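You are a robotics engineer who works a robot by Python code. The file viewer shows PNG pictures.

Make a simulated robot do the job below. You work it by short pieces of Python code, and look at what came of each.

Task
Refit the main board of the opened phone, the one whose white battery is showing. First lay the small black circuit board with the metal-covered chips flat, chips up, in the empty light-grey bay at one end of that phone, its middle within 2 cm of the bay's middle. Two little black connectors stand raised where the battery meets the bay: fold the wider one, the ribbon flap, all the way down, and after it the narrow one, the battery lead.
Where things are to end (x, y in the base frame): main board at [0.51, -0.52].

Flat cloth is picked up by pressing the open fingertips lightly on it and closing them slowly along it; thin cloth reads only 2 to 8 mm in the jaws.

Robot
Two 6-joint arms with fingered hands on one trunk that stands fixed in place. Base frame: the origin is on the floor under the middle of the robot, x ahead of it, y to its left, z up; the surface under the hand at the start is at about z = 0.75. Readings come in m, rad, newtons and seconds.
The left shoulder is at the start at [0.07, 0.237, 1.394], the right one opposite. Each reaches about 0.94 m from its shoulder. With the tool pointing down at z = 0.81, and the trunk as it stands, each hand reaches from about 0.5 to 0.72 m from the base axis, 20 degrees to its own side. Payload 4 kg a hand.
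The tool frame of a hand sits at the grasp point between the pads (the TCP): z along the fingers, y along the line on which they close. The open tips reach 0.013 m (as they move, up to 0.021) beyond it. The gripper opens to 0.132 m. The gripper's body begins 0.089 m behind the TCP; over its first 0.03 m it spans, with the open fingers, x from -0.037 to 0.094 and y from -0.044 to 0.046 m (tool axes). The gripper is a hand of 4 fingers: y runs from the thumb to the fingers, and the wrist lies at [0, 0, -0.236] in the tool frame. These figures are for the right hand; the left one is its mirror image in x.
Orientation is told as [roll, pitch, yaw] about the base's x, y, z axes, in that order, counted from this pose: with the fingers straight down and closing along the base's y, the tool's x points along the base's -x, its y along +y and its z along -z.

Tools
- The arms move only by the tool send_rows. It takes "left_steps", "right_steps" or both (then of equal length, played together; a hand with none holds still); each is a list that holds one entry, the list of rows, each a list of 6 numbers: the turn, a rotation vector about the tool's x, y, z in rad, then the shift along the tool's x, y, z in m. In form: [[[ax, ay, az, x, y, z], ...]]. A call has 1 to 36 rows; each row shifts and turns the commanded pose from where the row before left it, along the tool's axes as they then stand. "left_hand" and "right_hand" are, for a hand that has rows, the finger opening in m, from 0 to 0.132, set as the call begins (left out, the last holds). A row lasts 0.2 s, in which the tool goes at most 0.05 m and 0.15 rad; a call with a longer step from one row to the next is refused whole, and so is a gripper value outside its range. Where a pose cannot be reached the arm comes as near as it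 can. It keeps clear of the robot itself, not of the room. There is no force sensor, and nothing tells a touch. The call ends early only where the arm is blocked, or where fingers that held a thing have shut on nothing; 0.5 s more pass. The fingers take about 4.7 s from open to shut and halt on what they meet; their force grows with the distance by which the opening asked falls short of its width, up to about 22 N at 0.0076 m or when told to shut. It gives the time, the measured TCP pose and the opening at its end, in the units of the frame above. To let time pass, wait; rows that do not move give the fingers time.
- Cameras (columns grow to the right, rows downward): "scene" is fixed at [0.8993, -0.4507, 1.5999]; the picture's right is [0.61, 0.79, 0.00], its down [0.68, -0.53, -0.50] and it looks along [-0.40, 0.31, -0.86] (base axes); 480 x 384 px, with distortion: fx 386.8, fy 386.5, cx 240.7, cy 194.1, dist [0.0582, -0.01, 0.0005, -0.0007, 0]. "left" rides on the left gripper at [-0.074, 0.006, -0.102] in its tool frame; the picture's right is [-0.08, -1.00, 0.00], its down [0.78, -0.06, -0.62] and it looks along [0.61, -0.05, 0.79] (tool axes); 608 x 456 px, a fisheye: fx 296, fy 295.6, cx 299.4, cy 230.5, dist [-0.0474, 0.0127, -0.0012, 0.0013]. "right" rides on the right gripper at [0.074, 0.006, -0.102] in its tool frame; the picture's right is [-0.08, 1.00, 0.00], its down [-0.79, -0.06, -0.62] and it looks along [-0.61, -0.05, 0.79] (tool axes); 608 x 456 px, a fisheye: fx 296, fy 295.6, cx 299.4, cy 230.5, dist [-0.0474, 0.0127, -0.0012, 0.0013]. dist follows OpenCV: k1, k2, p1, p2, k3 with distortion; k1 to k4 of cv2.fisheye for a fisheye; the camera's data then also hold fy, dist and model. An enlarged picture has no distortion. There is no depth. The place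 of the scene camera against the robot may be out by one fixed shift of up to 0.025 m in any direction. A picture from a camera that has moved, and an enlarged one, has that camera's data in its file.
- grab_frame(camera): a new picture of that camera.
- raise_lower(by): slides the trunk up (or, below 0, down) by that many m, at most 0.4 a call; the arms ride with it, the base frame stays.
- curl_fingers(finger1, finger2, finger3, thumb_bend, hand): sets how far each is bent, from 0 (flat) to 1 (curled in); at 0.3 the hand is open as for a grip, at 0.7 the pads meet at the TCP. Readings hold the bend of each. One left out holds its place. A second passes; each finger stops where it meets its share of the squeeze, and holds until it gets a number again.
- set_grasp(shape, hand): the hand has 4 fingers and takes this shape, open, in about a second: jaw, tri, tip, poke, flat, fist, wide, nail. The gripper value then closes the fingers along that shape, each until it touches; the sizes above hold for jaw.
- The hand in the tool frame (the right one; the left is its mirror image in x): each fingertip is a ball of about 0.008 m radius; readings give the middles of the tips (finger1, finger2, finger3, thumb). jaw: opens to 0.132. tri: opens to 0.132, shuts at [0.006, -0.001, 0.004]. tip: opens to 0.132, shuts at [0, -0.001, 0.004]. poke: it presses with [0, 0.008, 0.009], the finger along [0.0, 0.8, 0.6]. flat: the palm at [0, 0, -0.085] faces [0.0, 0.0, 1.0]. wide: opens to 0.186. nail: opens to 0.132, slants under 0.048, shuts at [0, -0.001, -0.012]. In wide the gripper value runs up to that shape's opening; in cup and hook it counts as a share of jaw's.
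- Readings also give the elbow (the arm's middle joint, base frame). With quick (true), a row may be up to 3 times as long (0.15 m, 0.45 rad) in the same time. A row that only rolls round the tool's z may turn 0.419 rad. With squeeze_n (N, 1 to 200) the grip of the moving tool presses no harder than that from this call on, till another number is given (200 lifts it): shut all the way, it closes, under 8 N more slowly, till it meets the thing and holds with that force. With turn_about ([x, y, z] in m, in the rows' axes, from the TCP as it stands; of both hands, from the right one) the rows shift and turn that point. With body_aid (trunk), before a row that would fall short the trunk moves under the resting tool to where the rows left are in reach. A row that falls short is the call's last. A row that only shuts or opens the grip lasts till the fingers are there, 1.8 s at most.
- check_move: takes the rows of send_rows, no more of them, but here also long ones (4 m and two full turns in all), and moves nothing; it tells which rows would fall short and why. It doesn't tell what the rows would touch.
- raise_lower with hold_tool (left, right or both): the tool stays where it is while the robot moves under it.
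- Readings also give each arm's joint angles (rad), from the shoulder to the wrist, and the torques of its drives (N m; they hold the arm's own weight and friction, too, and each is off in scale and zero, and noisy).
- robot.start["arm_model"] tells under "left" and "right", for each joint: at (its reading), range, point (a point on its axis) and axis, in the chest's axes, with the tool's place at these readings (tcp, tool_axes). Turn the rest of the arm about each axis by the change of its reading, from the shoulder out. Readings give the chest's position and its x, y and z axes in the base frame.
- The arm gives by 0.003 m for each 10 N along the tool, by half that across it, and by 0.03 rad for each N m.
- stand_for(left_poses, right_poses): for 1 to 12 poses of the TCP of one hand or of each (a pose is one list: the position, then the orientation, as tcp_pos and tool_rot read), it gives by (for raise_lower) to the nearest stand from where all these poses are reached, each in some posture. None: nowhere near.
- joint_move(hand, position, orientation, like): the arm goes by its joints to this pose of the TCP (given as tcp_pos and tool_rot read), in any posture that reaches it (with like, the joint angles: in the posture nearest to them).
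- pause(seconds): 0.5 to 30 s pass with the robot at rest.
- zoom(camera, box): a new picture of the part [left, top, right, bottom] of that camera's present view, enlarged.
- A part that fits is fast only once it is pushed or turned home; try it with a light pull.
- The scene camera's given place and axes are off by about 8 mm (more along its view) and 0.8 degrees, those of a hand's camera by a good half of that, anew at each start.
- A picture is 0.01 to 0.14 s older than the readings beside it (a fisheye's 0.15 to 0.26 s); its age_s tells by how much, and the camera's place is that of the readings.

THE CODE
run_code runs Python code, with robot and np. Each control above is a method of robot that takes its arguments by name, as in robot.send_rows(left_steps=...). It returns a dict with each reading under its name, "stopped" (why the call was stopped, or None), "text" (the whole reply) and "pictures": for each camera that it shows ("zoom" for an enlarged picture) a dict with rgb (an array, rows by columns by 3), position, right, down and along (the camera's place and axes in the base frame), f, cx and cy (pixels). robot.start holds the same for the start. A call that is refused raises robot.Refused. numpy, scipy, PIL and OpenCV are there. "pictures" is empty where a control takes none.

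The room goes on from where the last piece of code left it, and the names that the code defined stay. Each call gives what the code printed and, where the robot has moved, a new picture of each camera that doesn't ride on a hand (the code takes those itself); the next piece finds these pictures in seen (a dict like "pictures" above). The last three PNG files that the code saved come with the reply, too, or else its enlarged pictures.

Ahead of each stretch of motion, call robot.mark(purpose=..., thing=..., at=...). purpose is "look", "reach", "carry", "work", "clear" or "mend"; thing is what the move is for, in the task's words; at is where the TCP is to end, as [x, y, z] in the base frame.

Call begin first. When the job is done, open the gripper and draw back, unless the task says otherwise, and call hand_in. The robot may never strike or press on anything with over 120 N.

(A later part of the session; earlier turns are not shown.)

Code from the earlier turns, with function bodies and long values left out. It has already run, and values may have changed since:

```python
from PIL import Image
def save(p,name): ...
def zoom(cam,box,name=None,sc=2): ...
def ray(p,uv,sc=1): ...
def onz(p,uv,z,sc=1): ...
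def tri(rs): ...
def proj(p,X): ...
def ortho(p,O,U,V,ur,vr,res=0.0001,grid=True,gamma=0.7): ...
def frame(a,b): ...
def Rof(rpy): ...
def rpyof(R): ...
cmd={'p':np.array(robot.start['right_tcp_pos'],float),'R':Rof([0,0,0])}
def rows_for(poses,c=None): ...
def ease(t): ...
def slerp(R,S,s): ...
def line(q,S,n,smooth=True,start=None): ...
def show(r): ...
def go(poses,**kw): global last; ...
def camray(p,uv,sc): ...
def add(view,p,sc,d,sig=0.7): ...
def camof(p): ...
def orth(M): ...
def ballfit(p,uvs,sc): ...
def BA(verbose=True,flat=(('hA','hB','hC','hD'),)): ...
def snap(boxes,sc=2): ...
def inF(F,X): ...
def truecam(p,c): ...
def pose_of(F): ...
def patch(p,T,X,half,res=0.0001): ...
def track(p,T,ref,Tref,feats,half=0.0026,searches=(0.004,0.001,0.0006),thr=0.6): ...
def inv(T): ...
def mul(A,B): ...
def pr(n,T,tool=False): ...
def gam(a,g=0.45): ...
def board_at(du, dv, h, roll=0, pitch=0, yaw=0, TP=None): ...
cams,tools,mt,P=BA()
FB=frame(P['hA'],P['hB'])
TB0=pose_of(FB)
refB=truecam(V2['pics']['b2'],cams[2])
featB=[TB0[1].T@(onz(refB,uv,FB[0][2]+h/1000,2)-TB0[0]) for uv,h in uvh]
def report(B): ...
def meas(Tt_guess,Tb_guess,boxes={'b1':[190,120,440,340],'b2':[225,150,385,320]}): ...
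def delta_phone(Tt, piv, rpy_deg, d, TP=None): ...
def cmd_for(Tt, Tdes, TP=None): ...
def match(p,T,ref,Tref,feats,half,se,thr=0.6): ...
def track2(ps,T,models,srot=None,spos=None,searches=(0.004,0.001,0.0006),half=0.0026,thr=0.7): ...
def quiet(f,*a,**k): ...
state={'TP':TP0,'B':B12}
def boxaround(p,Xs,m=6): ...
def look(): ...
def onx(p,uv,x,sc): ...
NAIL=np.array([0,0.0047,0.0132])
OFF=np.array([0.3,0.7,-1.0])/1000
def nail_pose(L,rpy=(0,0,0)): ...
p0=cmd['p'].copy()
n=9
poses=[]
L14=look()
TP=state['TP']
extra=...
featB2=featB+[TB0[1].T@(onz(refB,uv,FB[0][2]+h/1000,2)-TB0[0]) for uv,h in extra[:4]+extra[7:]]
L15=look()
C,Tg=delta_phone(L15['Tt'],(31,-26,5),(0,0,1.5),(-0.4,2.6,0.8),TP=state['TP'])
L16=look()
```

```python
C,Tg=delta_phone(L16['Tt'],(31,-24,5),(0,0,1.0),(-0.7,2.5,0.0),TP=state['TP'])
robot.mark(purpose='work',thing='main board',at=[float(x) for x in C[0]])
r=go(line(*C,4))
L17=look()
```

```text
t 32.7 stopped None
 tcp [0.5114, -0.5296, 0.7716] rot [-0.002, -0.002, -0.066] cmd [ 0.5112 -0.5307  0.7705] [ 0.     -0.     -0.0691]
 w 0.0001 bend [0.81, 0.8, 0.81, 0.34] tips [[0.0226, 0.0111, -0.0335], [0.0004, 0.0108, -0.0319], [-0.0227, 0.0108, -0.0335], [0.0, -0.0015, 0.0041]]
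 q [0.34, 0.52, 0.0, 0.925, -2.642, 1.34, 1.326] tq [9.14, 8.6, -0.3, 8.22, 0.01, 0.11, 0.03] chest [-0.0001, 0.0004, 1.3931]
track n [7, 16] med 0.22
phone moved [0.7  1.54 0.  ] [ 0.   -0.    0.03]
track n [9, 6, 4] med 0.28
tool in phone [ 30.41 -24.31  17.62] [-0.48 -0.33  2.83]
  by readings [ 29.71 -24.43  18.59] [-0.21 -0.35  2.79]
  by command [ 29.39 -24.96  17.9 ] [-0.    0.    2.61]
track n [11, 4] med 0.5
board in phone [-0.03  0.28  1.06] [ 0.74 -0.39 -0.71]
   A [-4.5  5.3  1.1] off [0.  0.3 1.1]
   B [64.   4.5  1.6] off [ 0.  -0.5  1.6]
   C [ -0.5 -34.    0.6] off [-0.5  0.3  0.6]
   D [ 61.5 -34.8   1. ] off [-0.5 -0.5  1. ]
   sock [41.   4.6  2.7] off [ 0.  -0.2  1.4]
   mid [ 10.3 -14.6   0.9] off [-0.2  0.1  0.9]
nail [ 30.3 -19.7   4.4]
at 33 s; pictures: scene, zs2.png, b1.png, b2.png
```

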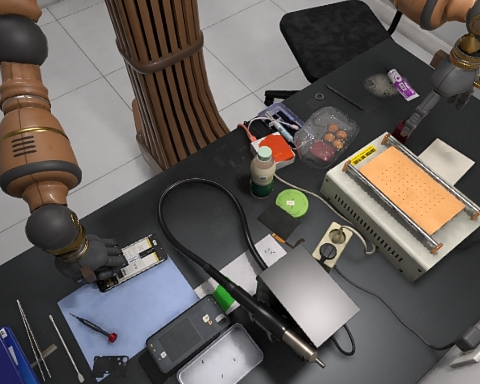

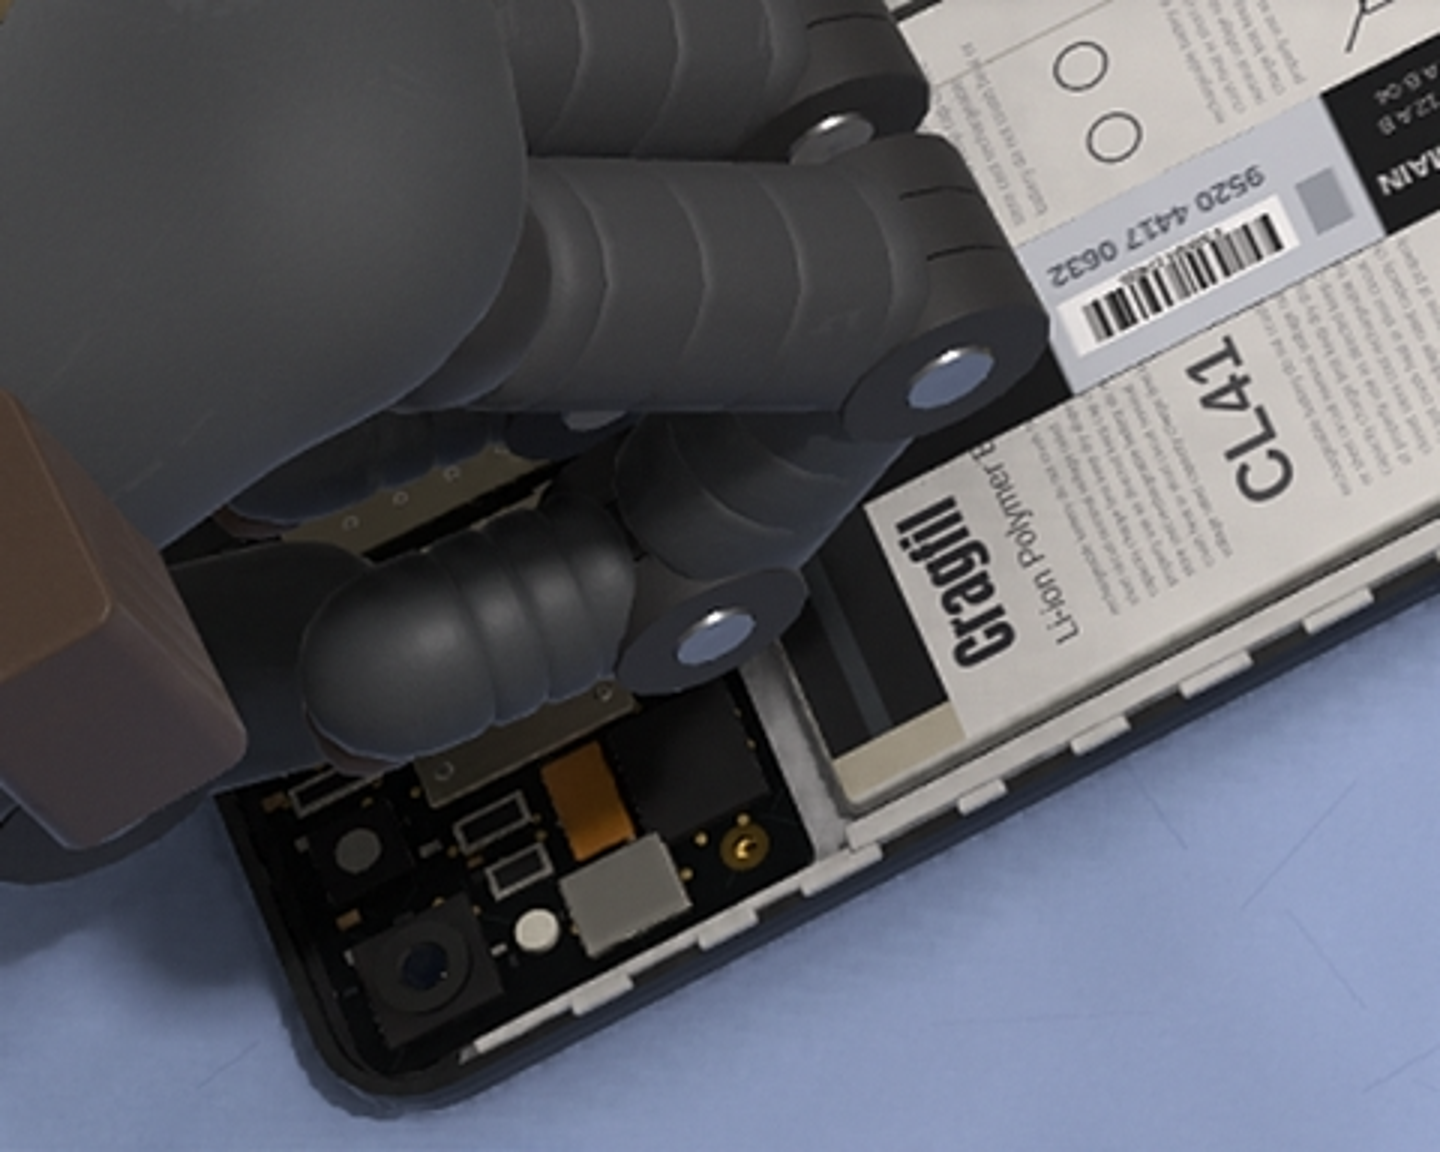

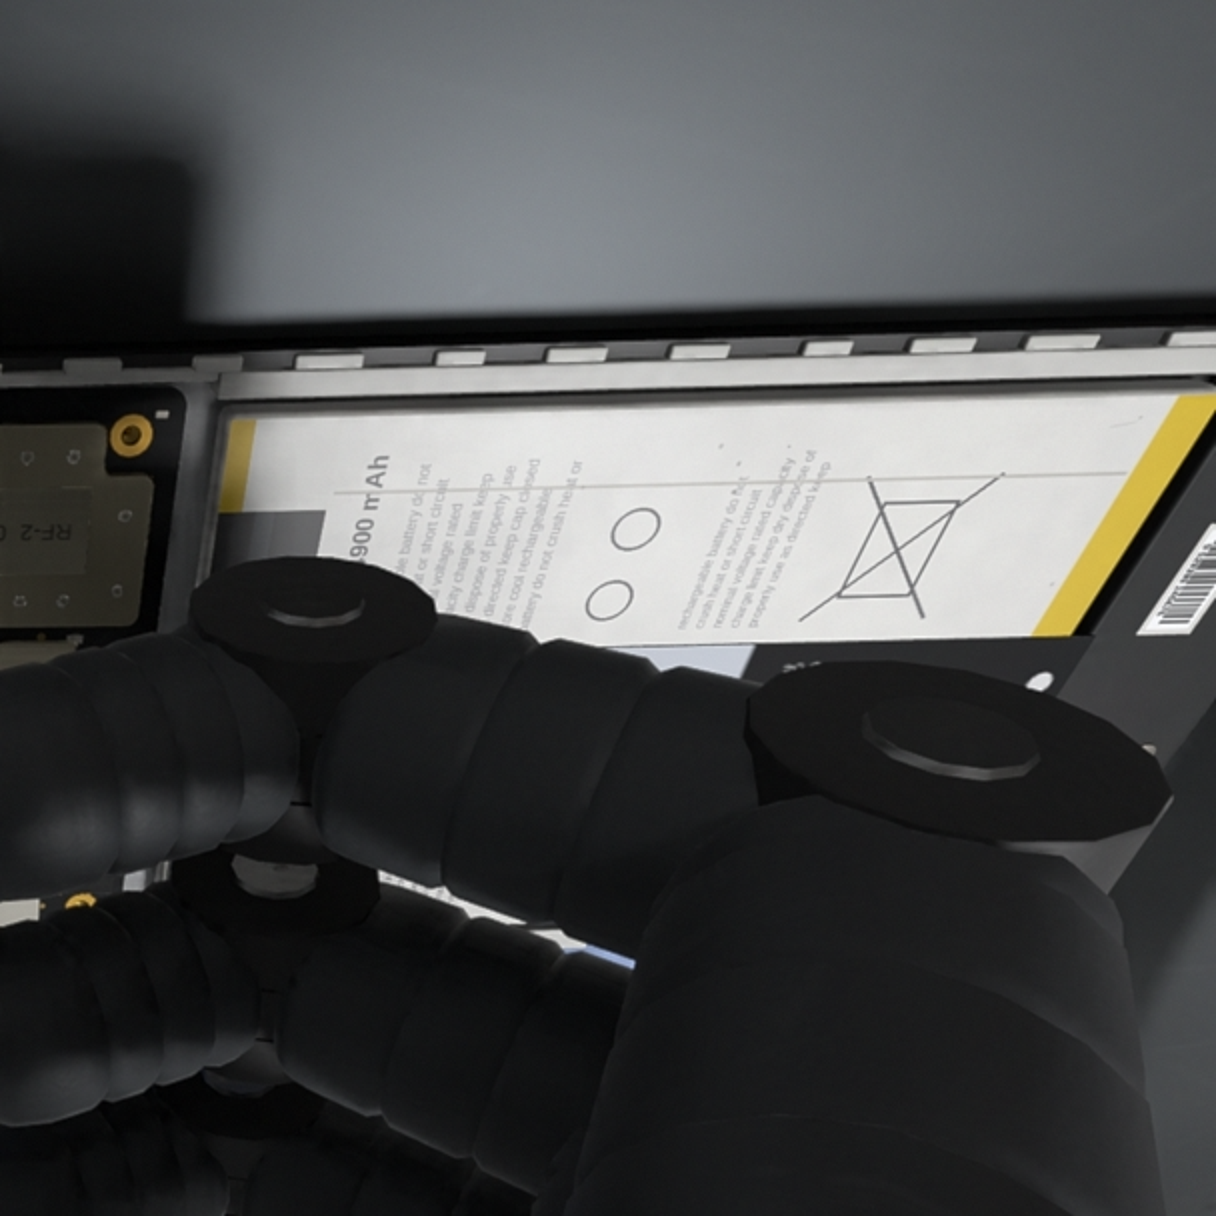

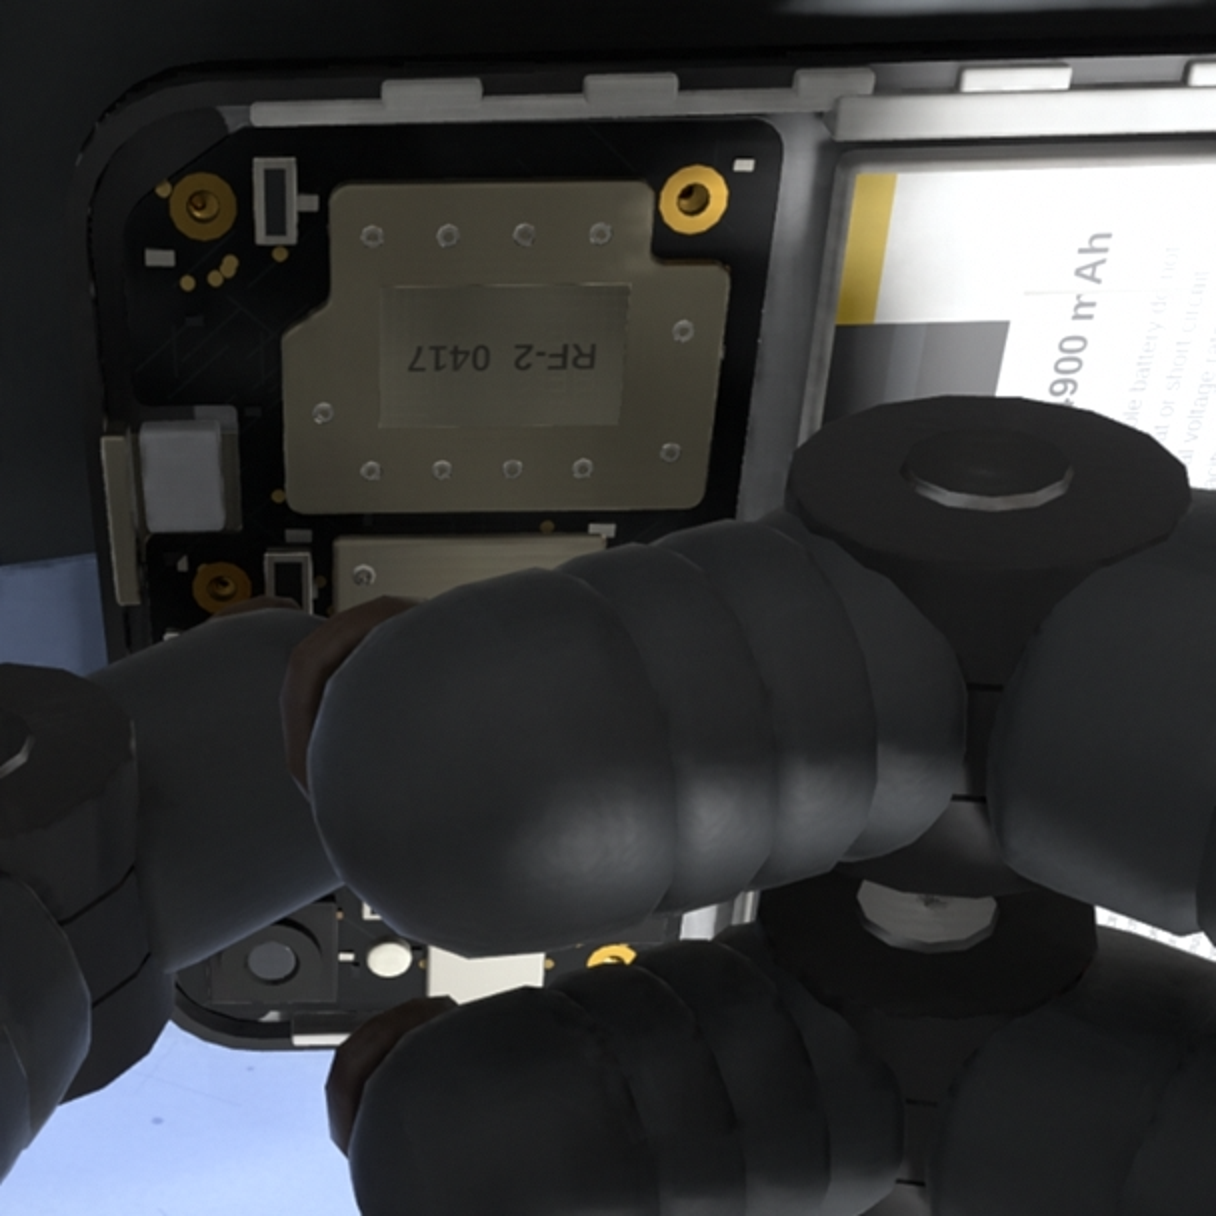

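```python
from scipy.interpolate import PchipInterpolator
NAIL=np.array([0,0.0055,0.0143]);OFF=np.array([0.7,0.6,-1.0])/1000
def cur_nail():
    T=mul(inv(state['TP']),(cmd['p'],cmd['R']));return (T[0]+OFF+T[1]@NAIL)*1000,np.degrees(rpyof(T[1]))
def nail_path(W,n,rpy=(0,0,0),warp=1.0):
    w0,r0=cur_nail();W=np.array([w0]+list(W),float)
    s=np.r_[0,np.cumsum(np.linalg.norm(np.diff(W,axis=0),axis=1))];f=PchipInterpolator(s/s[-1],W)
    ts=[ease((i/n)**warp) for i in range(1,n+1)];print(np.array([f(t) for t in ts]).round(1).tolist())
    return [nail_pose(f(t),r0+(np.array(rpy)-r0)*t) for t in ts]
print(cur_nail())
poses=nail_path([(30,-18.3,10),(29,-9,25),(28,6,31),(27.5,18,31),(27.5,28,26),(27.5,31.5,18.5)],13)
robot.mark(purpose='reach',thing='ribbon flap',at=[float(x) for x in poses[-1][0]])
c=robot.check_move(right_steps=[rows_for(poses)]);print(c['text'])
r=go(poses)
L18=look()
```

```text
(array([ 29.8393, -18.8618,   2.5996]), array([-0.001 ,  0.0004,  2.6096]))
[[29.9, -18.8, 3.7], [30.0, -18.7, 6.9], [30.0, -18.0, 11.6], [29.7, -15.2, 17.9], [29.1, -10.1, 24.1], [28.6, -3.2, 28.5], [28.0, 5.5, 31.0], [27.6, 14.0, 31.0], [27.5, 21.7, 30.2], [27.5, 27.5, 26.5], [27.5, 30.1, 22.8], [27.5, 31.2, 19.6], [27.5, 31.5, 18.5]]
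every row is in reach
right fingertips at the last pose, as now bent (base frame): [[0.491, -0.466, 0.819], [0.514, -0.468, 0.819], [0.537, -0.471, 0.819], [0.513, -0.48, 0.782]]
t 35.5 stopped None
 tcp [0.5136, -0.4791, 0.7862] rot [0.001, 0.004, -0.108] cmd [ 0.5144 -0.4804  0.7864] [ 0.     -0.     -0.1146]
 w 0.0001 bend [0.81, 0.8, 0.81, 0.35] tips [[0.0226, 0.0111, -0.0335], [0.0004, 0.0108, -0.0319], [-0.0227, 0.0108, -0.0335], [-0.0004, 0.0004, 0.0028]]
 q [0.281, 0.469, 0.0, 1.114, -2.688, 1.443, 1.477] tq [9.75, 8.47, -0.29, 10.09, -0.16, 0.02, -0.01] chest [0.0002, 0.0002, 1.3931]
track n [5, 7] med 0.19
phone moved [0.77 1.51 0.  ] [ 0.   -0.    0.11]
track n [10, 7, 6, 1] med 0.25
tool in phone [27.48 25.82 35.26] [-0.13  0.08  0.48]
  by readings [25.93 27.06 32.99] [0.04 0.09 0.31]
  by command [26.76 25.39 33.8 ] [-0.   -0.   -0.08]
track n [18, 13] med 0.37
board in phone [-0.03  0.38  0.99] [-0.12 -0.16 -0.73]
   A [-4.5  5.4  1. ] off [0.  0.4 1. ]
   B [64.   4.6  1.2] off [ 0.  -0.4  1.2]
   C [ -0.5 -33.9   1.1] off [-0.5  0.4  1.1]
   D [ 61.5 -34.7   1.2] off [-0.5 -0.4  1.2]
   sock [41.   4.7  2.4] off [ 0.  -0.1  1.1]
   mid [ 10.3 -14.4   1. ] off [-0.2  0.3  1. ]
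nail [27.4 31.3 20.9]
at 35 s; pictures: scene, zs2.png, b1.png, b2.png
```

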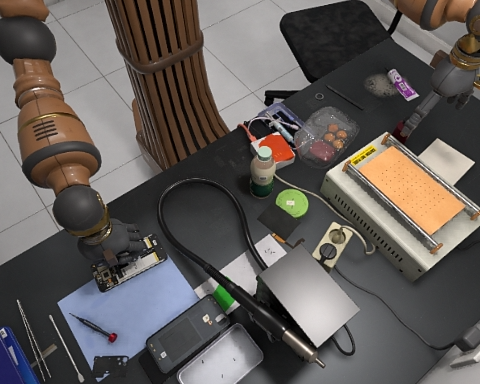

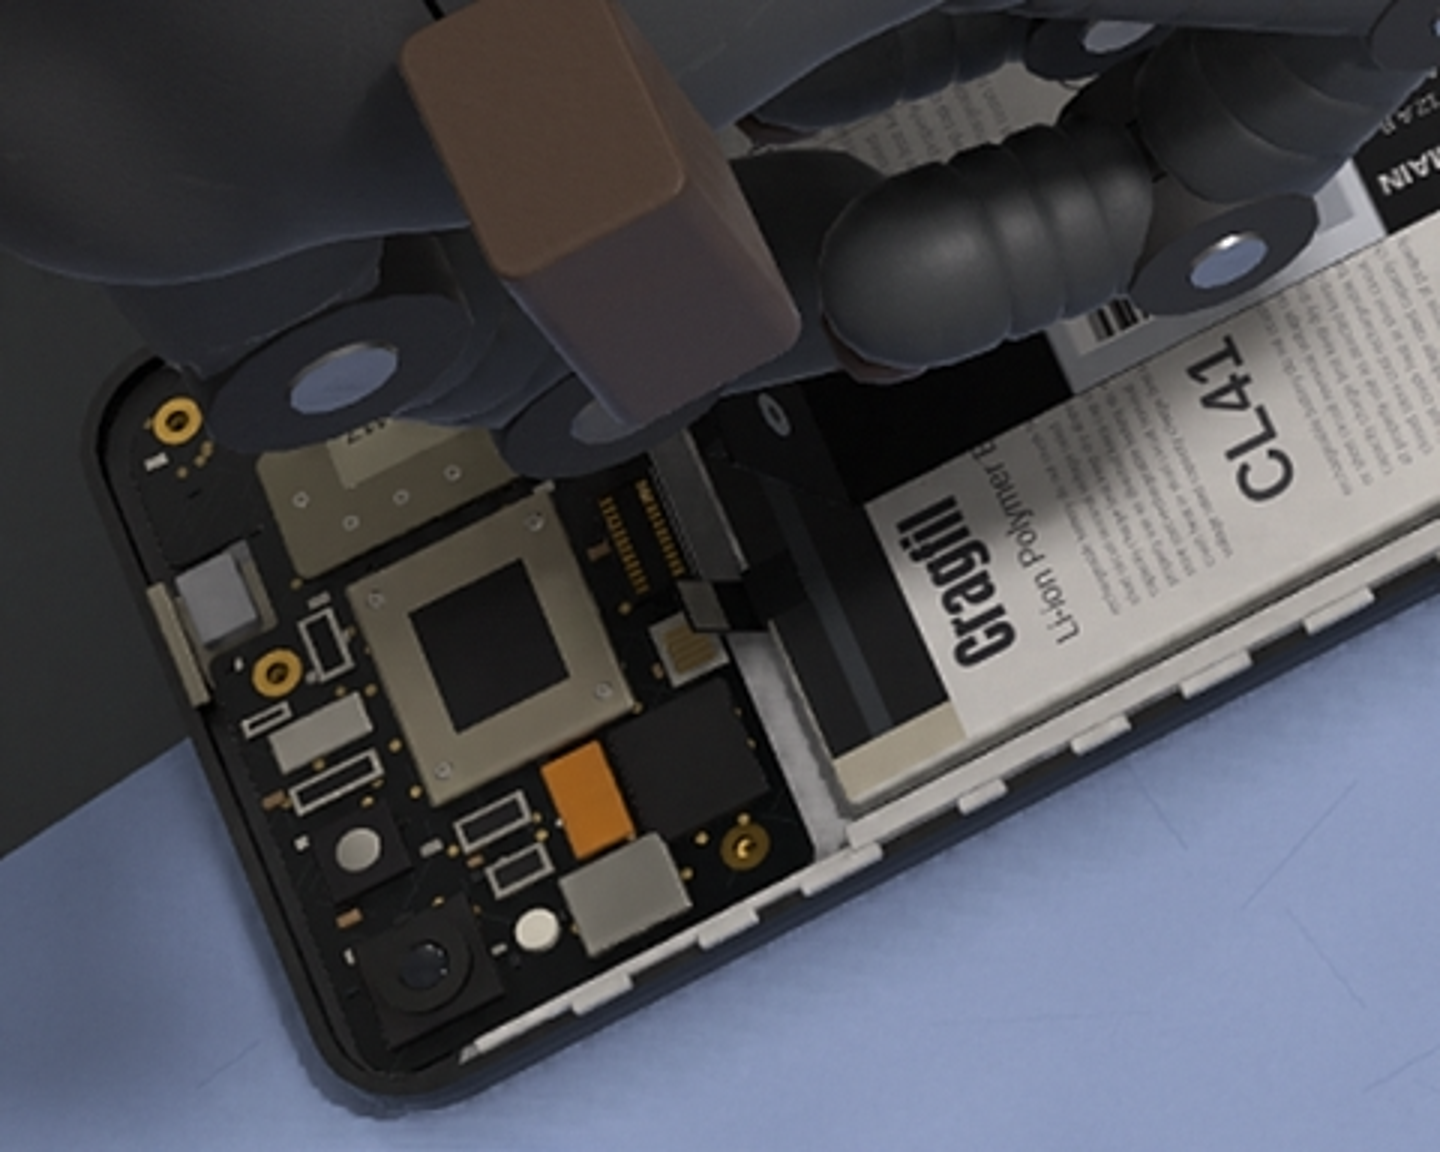

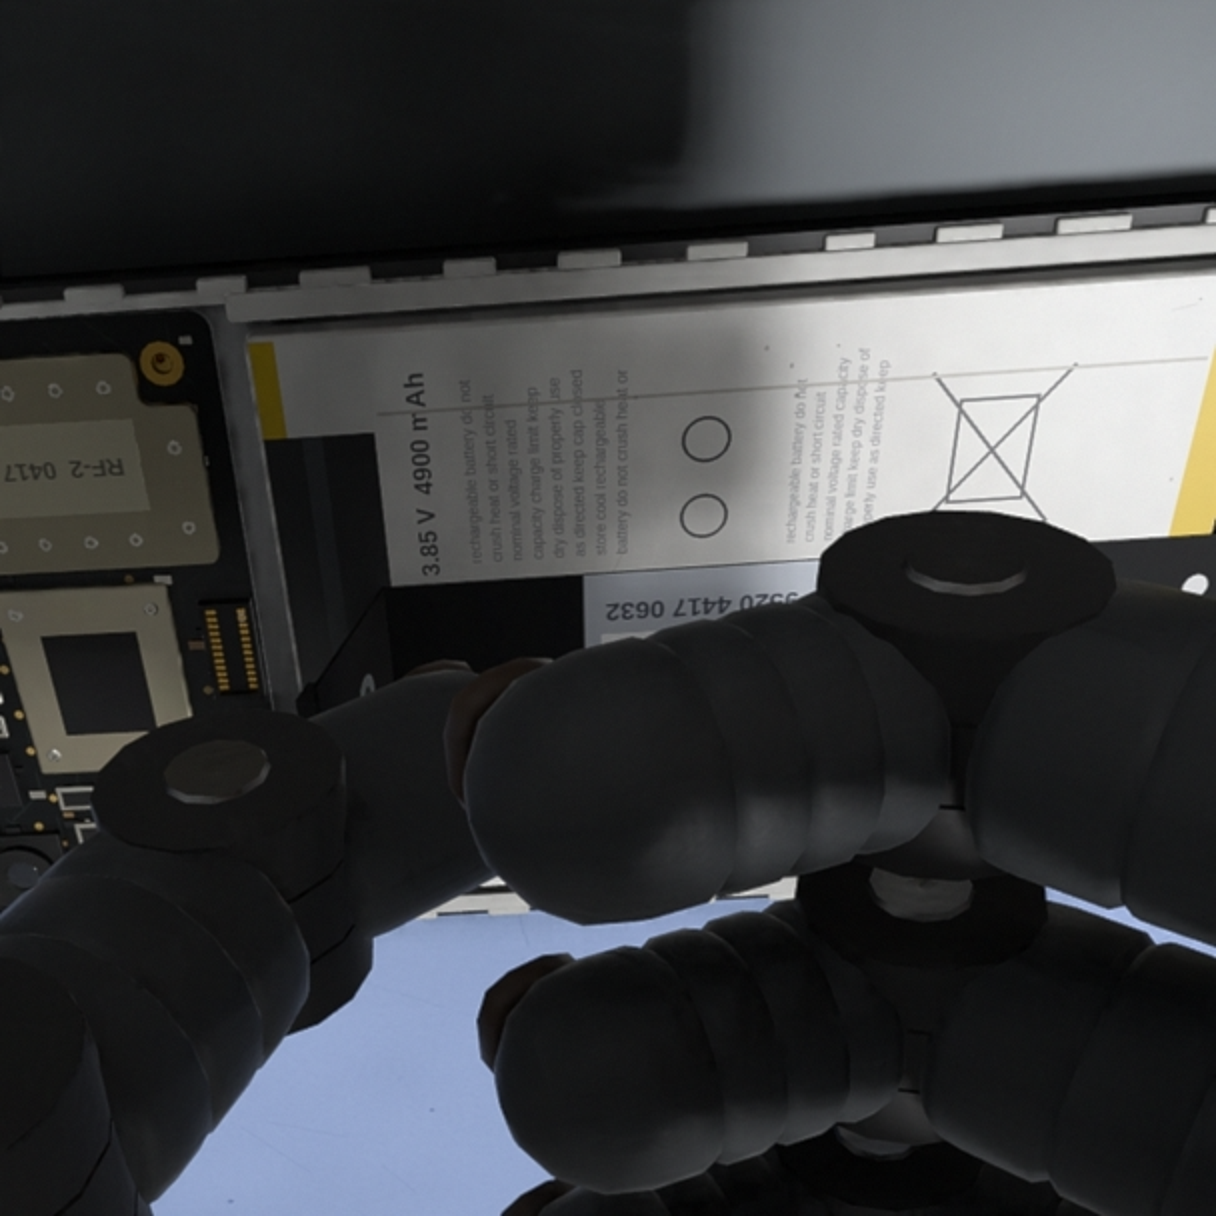

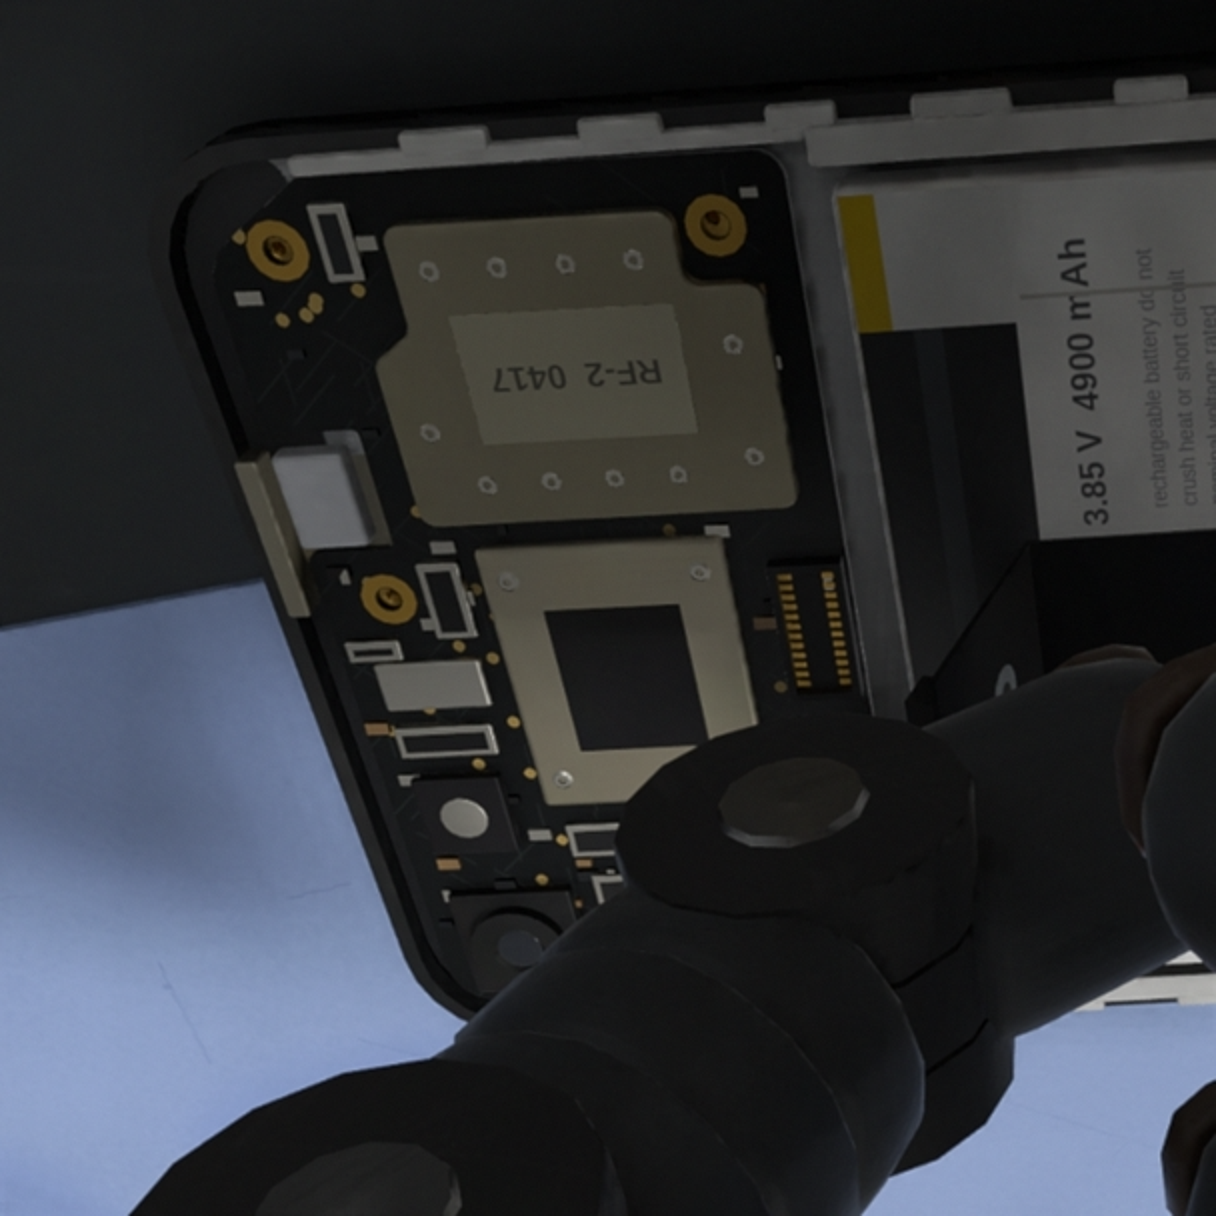

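```python
poses=nail_path([(27.5,24,16.8),(27.5,15,14.8),(27.5,8.5,10.8),(27.5,5.5,6.3),(27.5,5,2.4)],14,warp=0.85)
robot.mark(purpose='work',thing='ribbon flap',at=[float(x) for x in poses[-1][0]])
r=go(poses)
L19=look()
def closeup(L,name='zl.png',pts=[[15,-6,3],[15,22,3],[48,-6,3],[48,22,3]],g=0.45):
    TP=L['TP'];W=TP[0]+np.array(pts)/1000@TP[1].T
    z=quiet(zoom,'right',boxaround(truecam(L['R'],mul(mul(TP,L['Tt']),mt)),W,3))
    Image.fromarray(gam(z['rgb'],g)).resize((1216,1216),Image.BICUBIC).save(name);return truecam(z,mul(L['Tt'],mt))
c19=closeup(L19)
Image.fromarray(gam(L19['zs2']['rgb'],0.6)).resize((1440,1152),Image.BICUBIC).save('zs3.png')
```

```text
[[27.5, 30.6, 18.3], [27.5, 28.6, 17.8], [27.5, 25.9, 17.2], [27.5, 22.7, 16.5], [27.5, 19.2, 15.9], [27.5, 15.6, 15.0], [27.5, 12.3, 13.6], [27.5, 9.4, 11.6], [27.5, 7.3, 9.5], [27.5, 5.8, 7.2], [27.5, 5.3, 5.2], [27.5, 5.1, 3.7], [27.5, 5.0, 2.7], [27.5, 5.0, 2.4]]
t 38.7 stopped None
 tcp [0.5107, -0.5047, 0.7714] rot [0.0, 0.002, -0.116] cmd [ 0.5114 -0.5067  0.7703] [ 0.     -0.     -0.1132]
 w 0.0001 bend [0.81, 0.8, 0.81, 0.35] tips [[0.0226, 0.0111, -0.0335], [0.0004, 0.0108, -0.0319], [-0.0227, 0.0108, -0.0335], [-0.0005, 0.0023, 0.0034]]
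 q [0.314, 0.492, 0.0, 0.993, -2.665, 1.372, 1.421] tq [8.46, 7.73, -0.26, 8.3, -0.1, 0.13, 0.08] chest [-0.0006, 0.0009, 1.3931]
track n [5, 10] med 0.19
phone moved [0.79 1.68 0.  ] [ 0.   -0.    0.02]
track n [8, 6, 5, 1] med 0.31
tool in phone [27.9   0.25 17.99] [-0.13 -0.06  0.02]
  by readings [26.66 -1.27 18.49] [-0.01 -0.06 -0.06]
  by command [26.78 -1.22 17.7 ] [-0.    0.    0.09]
track n [14, 4] med 0.36
board in phone [0.03 0.44 0.8 ] [-0.3  -0.19 -0.82]
   A [-4.4  5.5  0.8] off [0.1 0.5 0.8]
   B [64.1  4.5  1. ] off [ 0.1 -0.5  1. ]
   C [ -0.5 -33.9   1. ] off [-0.5  0.4  1. ]
   D [ 61.5 -34.7   1.2] off [-0.5 -0.4  1.2]
   sock [41.1  4.7  2.2] off [ 0.1 -0.1  0.9]
   mid [ 10.3 -14.4   0.9] off [-0.2  0.3  0.9]
nail [27.9  5.7  3.7]
at 39 s; pictures: scene, b2.png, zl.png, zs3.png
```

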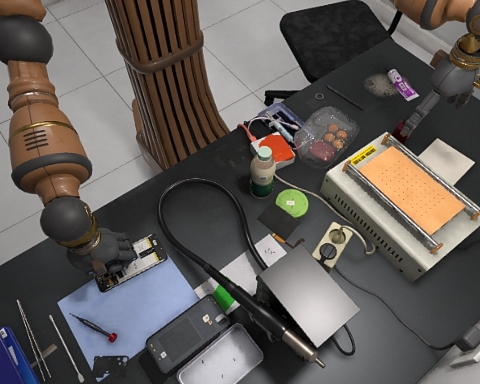

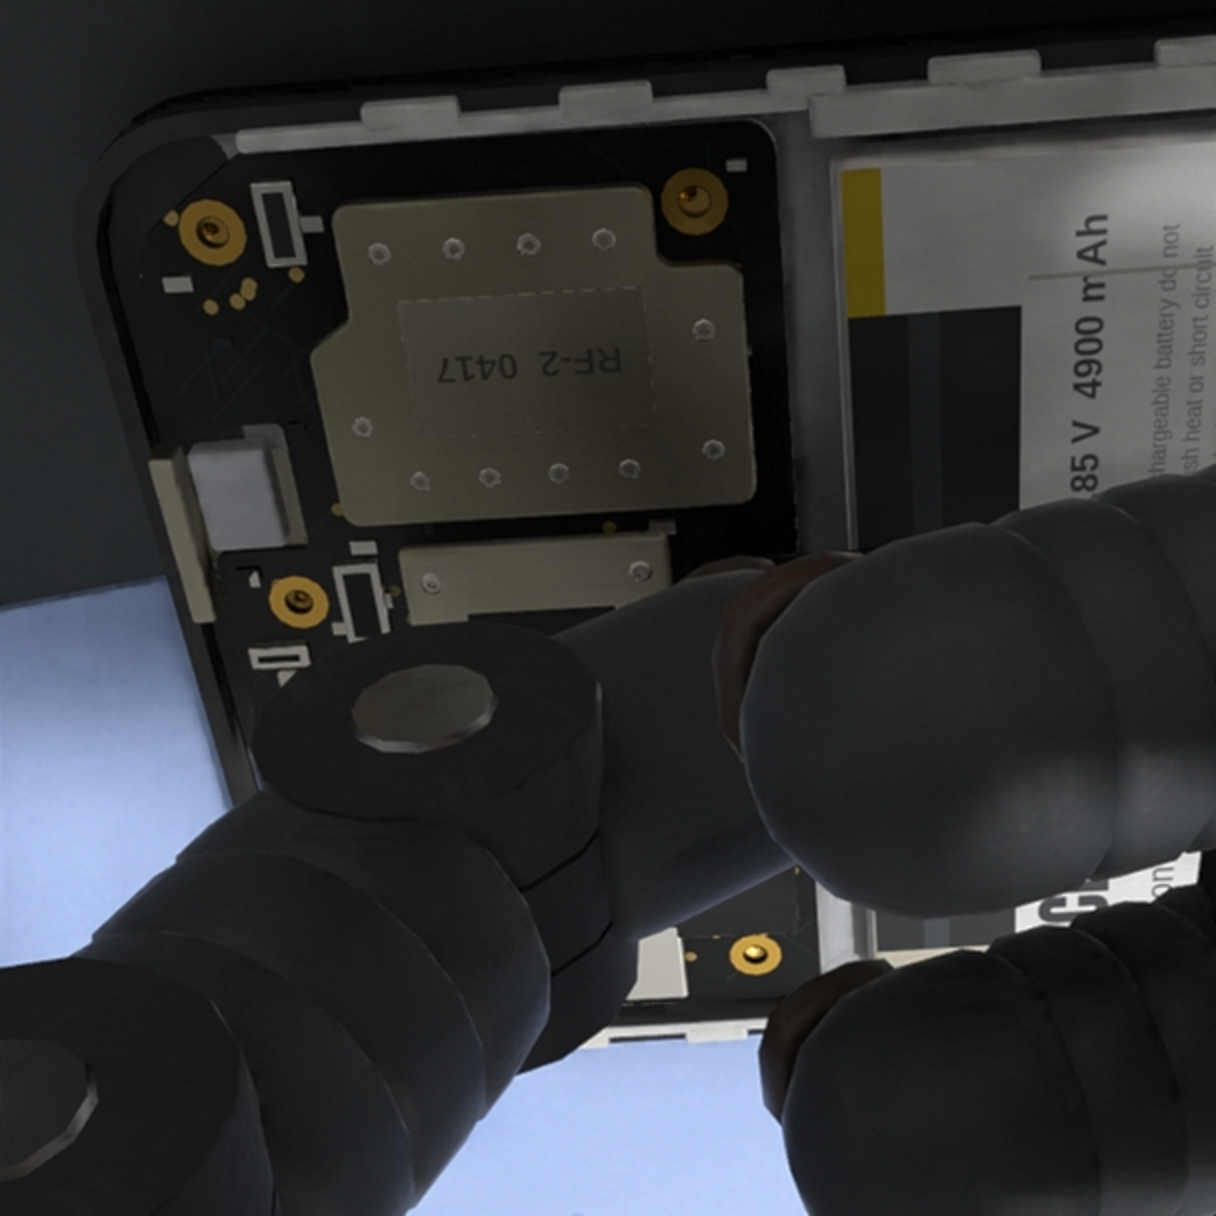

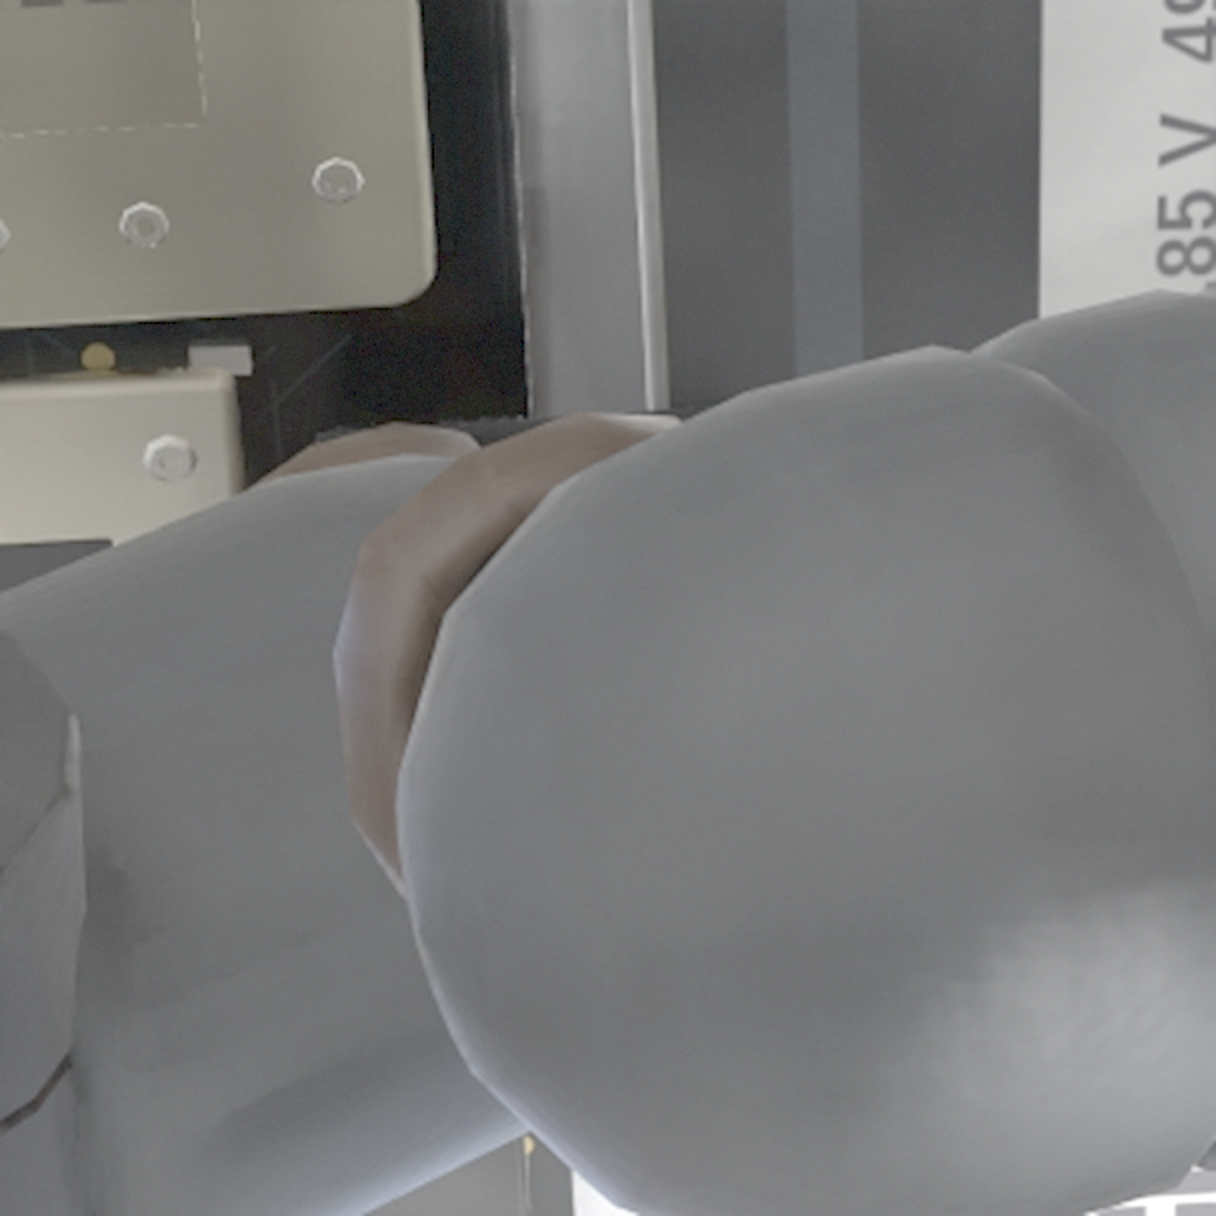

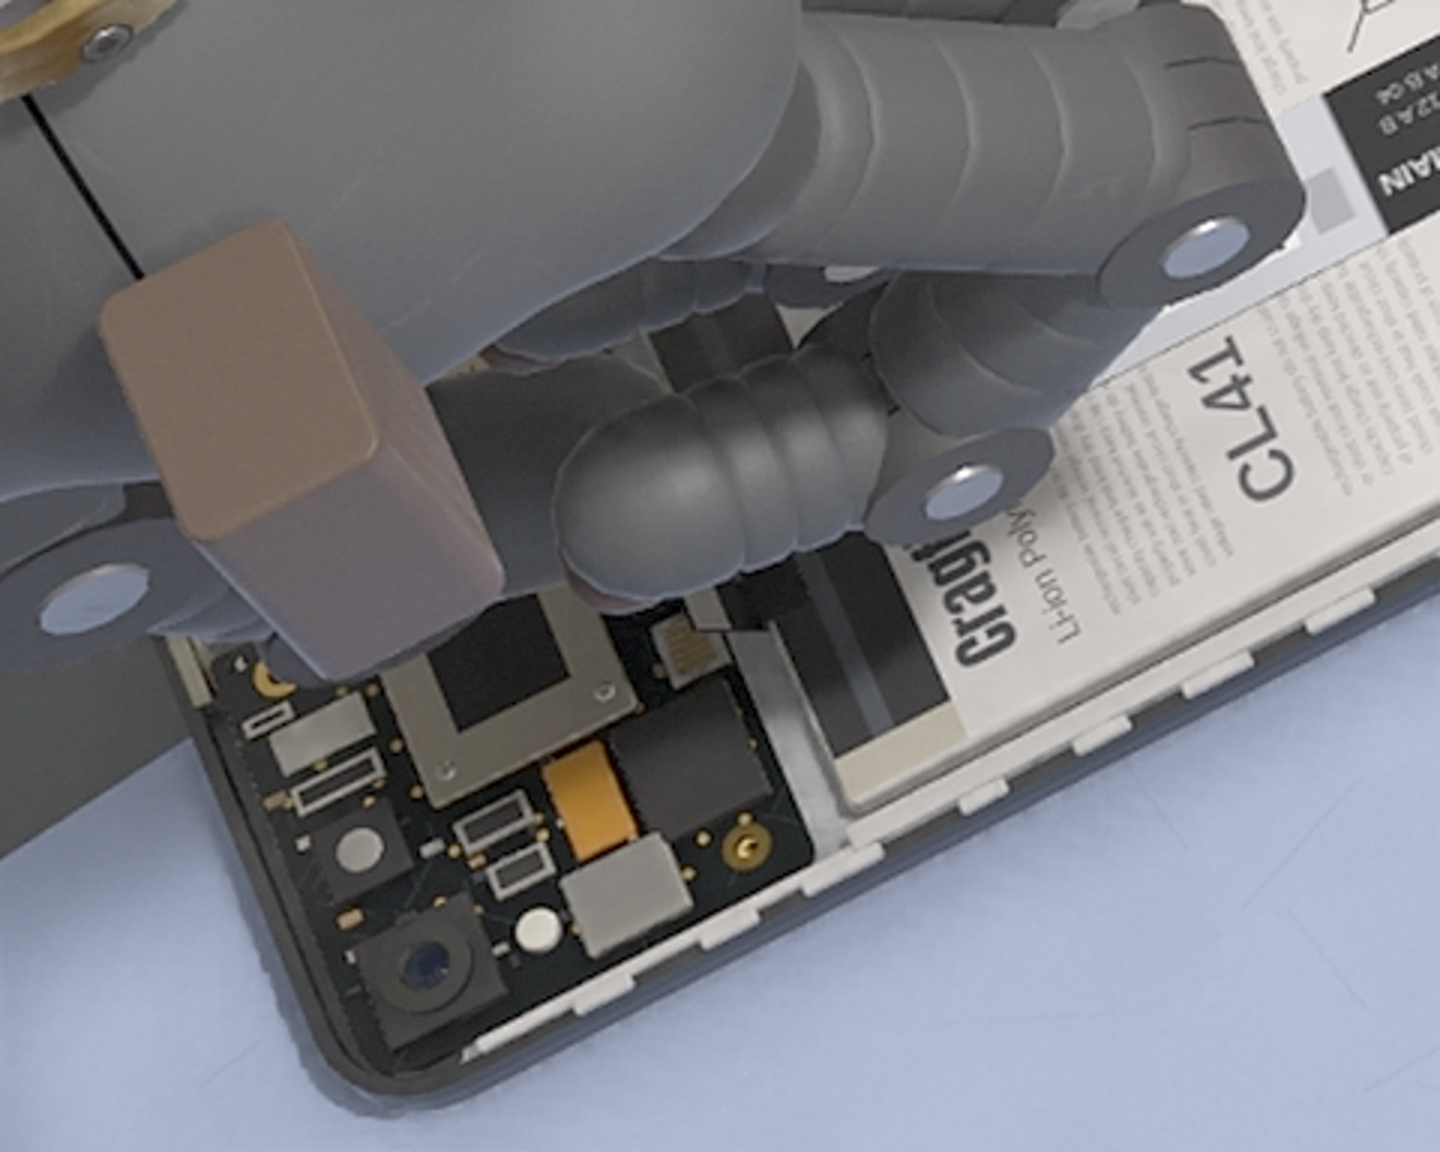

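```python
for uv in [(318,436),(450,422),(530,418),(600,414),(668,412)]: print(uv,onx(c19,uv,0.02265,2).round(2))
print('tape edge', onz(c19,(668,390),0.0039,2)*1000, 'board edge',onz(c19,(526,390),0.0009,2)*1000,'shield corner',onz(c19,(234,372),0.0021,2)*1000)
x=onz(refB,(818,540),FB[0][2]+0.0012,2);x=TB0[1].T@(x-TB0[0]);B=L19['B'];print((B[0]+B[1]@x)*1000)
```

```text
(318, 436) [22.65 -0.96  4.18]
(450, 422) [22.65  2.83  3.91]
(530, 418) [22.65  5.12  4.01]
(600, 414) [22.65  7.12  4.07]
(668, 412) [22.65  9.05  4.24]
tape edge [22.1324  9.088   3.9   ] board edge [23.4542  5.0268  0.9   ] shield corner [21.5321 -3.3125  2.1   ]
[21.7433 -3.4363  2.0934]
at 39 s; pictures: none, as the robot has not moved
```

```python
poses=nail_path([(27.7,5.5,9),(31,9,15.5),(39,13,16.5),(45,14.5,12.5)],9,rpy=(0,-3,0))
robot.mark(purpose='reach',thing='battery lead',at=[float(x) for x in poses[-1][0]])
r=go(poses)
L20=look()
c20=closeup(L20)
Image.fromarray(gam(L20['zs2']['rgb'],0.6)).resize((1440,1152),Image.BICUBIC).save('zs3.png')
```

```text
[[27.5, 4.9, 3.4], [27.5, 5.1, 6.2], [27.9, 5.8, 10.1], [30.0, 8.1, 14.7], [33.7, 10.7, 16.1], [38.6, 12.9, 16.5], [42.1, 13.9, 15.2], [44.3, 14.4, 13.3], [45.0, 14.5, 12.5]]
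t 41.1 stopped None
 tcp [0.5291, -0.4984, 0.7799] rot [-0.002, -0.044, -0.117] cmd [ 0.5292 -0.4991  0.7804] [ 0.     -0.0524 -0.1147]
 w 0.0001 bend [0.81, 0.8, 0.81, 0.34] tips [[0.0226, 0.0111, -0.0335], [0.0004, 0.0108, -0.0319], [-0.0227, 0.0108, -0.0335], [0.0002, -0.0009, 0.0045]]
 q [0.314, 0.482, 0.0, 1.031, -2.674, 1.358, 1.443] tq [9.89, 8.96, -0.28, 10.49, -0.16, 0.02, 0.07] chest [0.0003, 0.0003, 1.3931]
track n [3, 7] med 0.23
phone moved [0.69 1.65 0.  ] [ 0.   -0.    0.01]
track n [7, 11, 5, 1] med 0.27
tool in phone [42.5   9.27 27.75] [-0.27 -2.74 -0.  ]
  by readings [43.24  9.37 27.84] [-0.21 -2.8  -0.08]
  by command [43.65  8.43 27.78] [-0.   -3.    0.01]
track n [19, 5] med 0.47
board in phone [0.01 0.38 0.82] [-0.36 -0.39 -0.74]
   A [-4.4  5.4  0.8] off [0.1 0.4 0.8]
   B [64.1  4.6  1.2] off [ 0.1 -0.4  1.2]
   C [ -0.4 -33.9   1. ] off [-0.4  0.4  1. ]
   D [ 61.6 -34.7   1.5] off [-0.4 -0.4  1.5]
   sock [41.1  4.7  2.4] off [ 0.1 -0.1  1.1]
   mid [ 10.3 -14.5   1. ] off [-0.2  0.2  1. ]
nail [43.2 14.7 13.4]
at 41 s; pictures: scene, b2.png, zl.png, zs3.png
```

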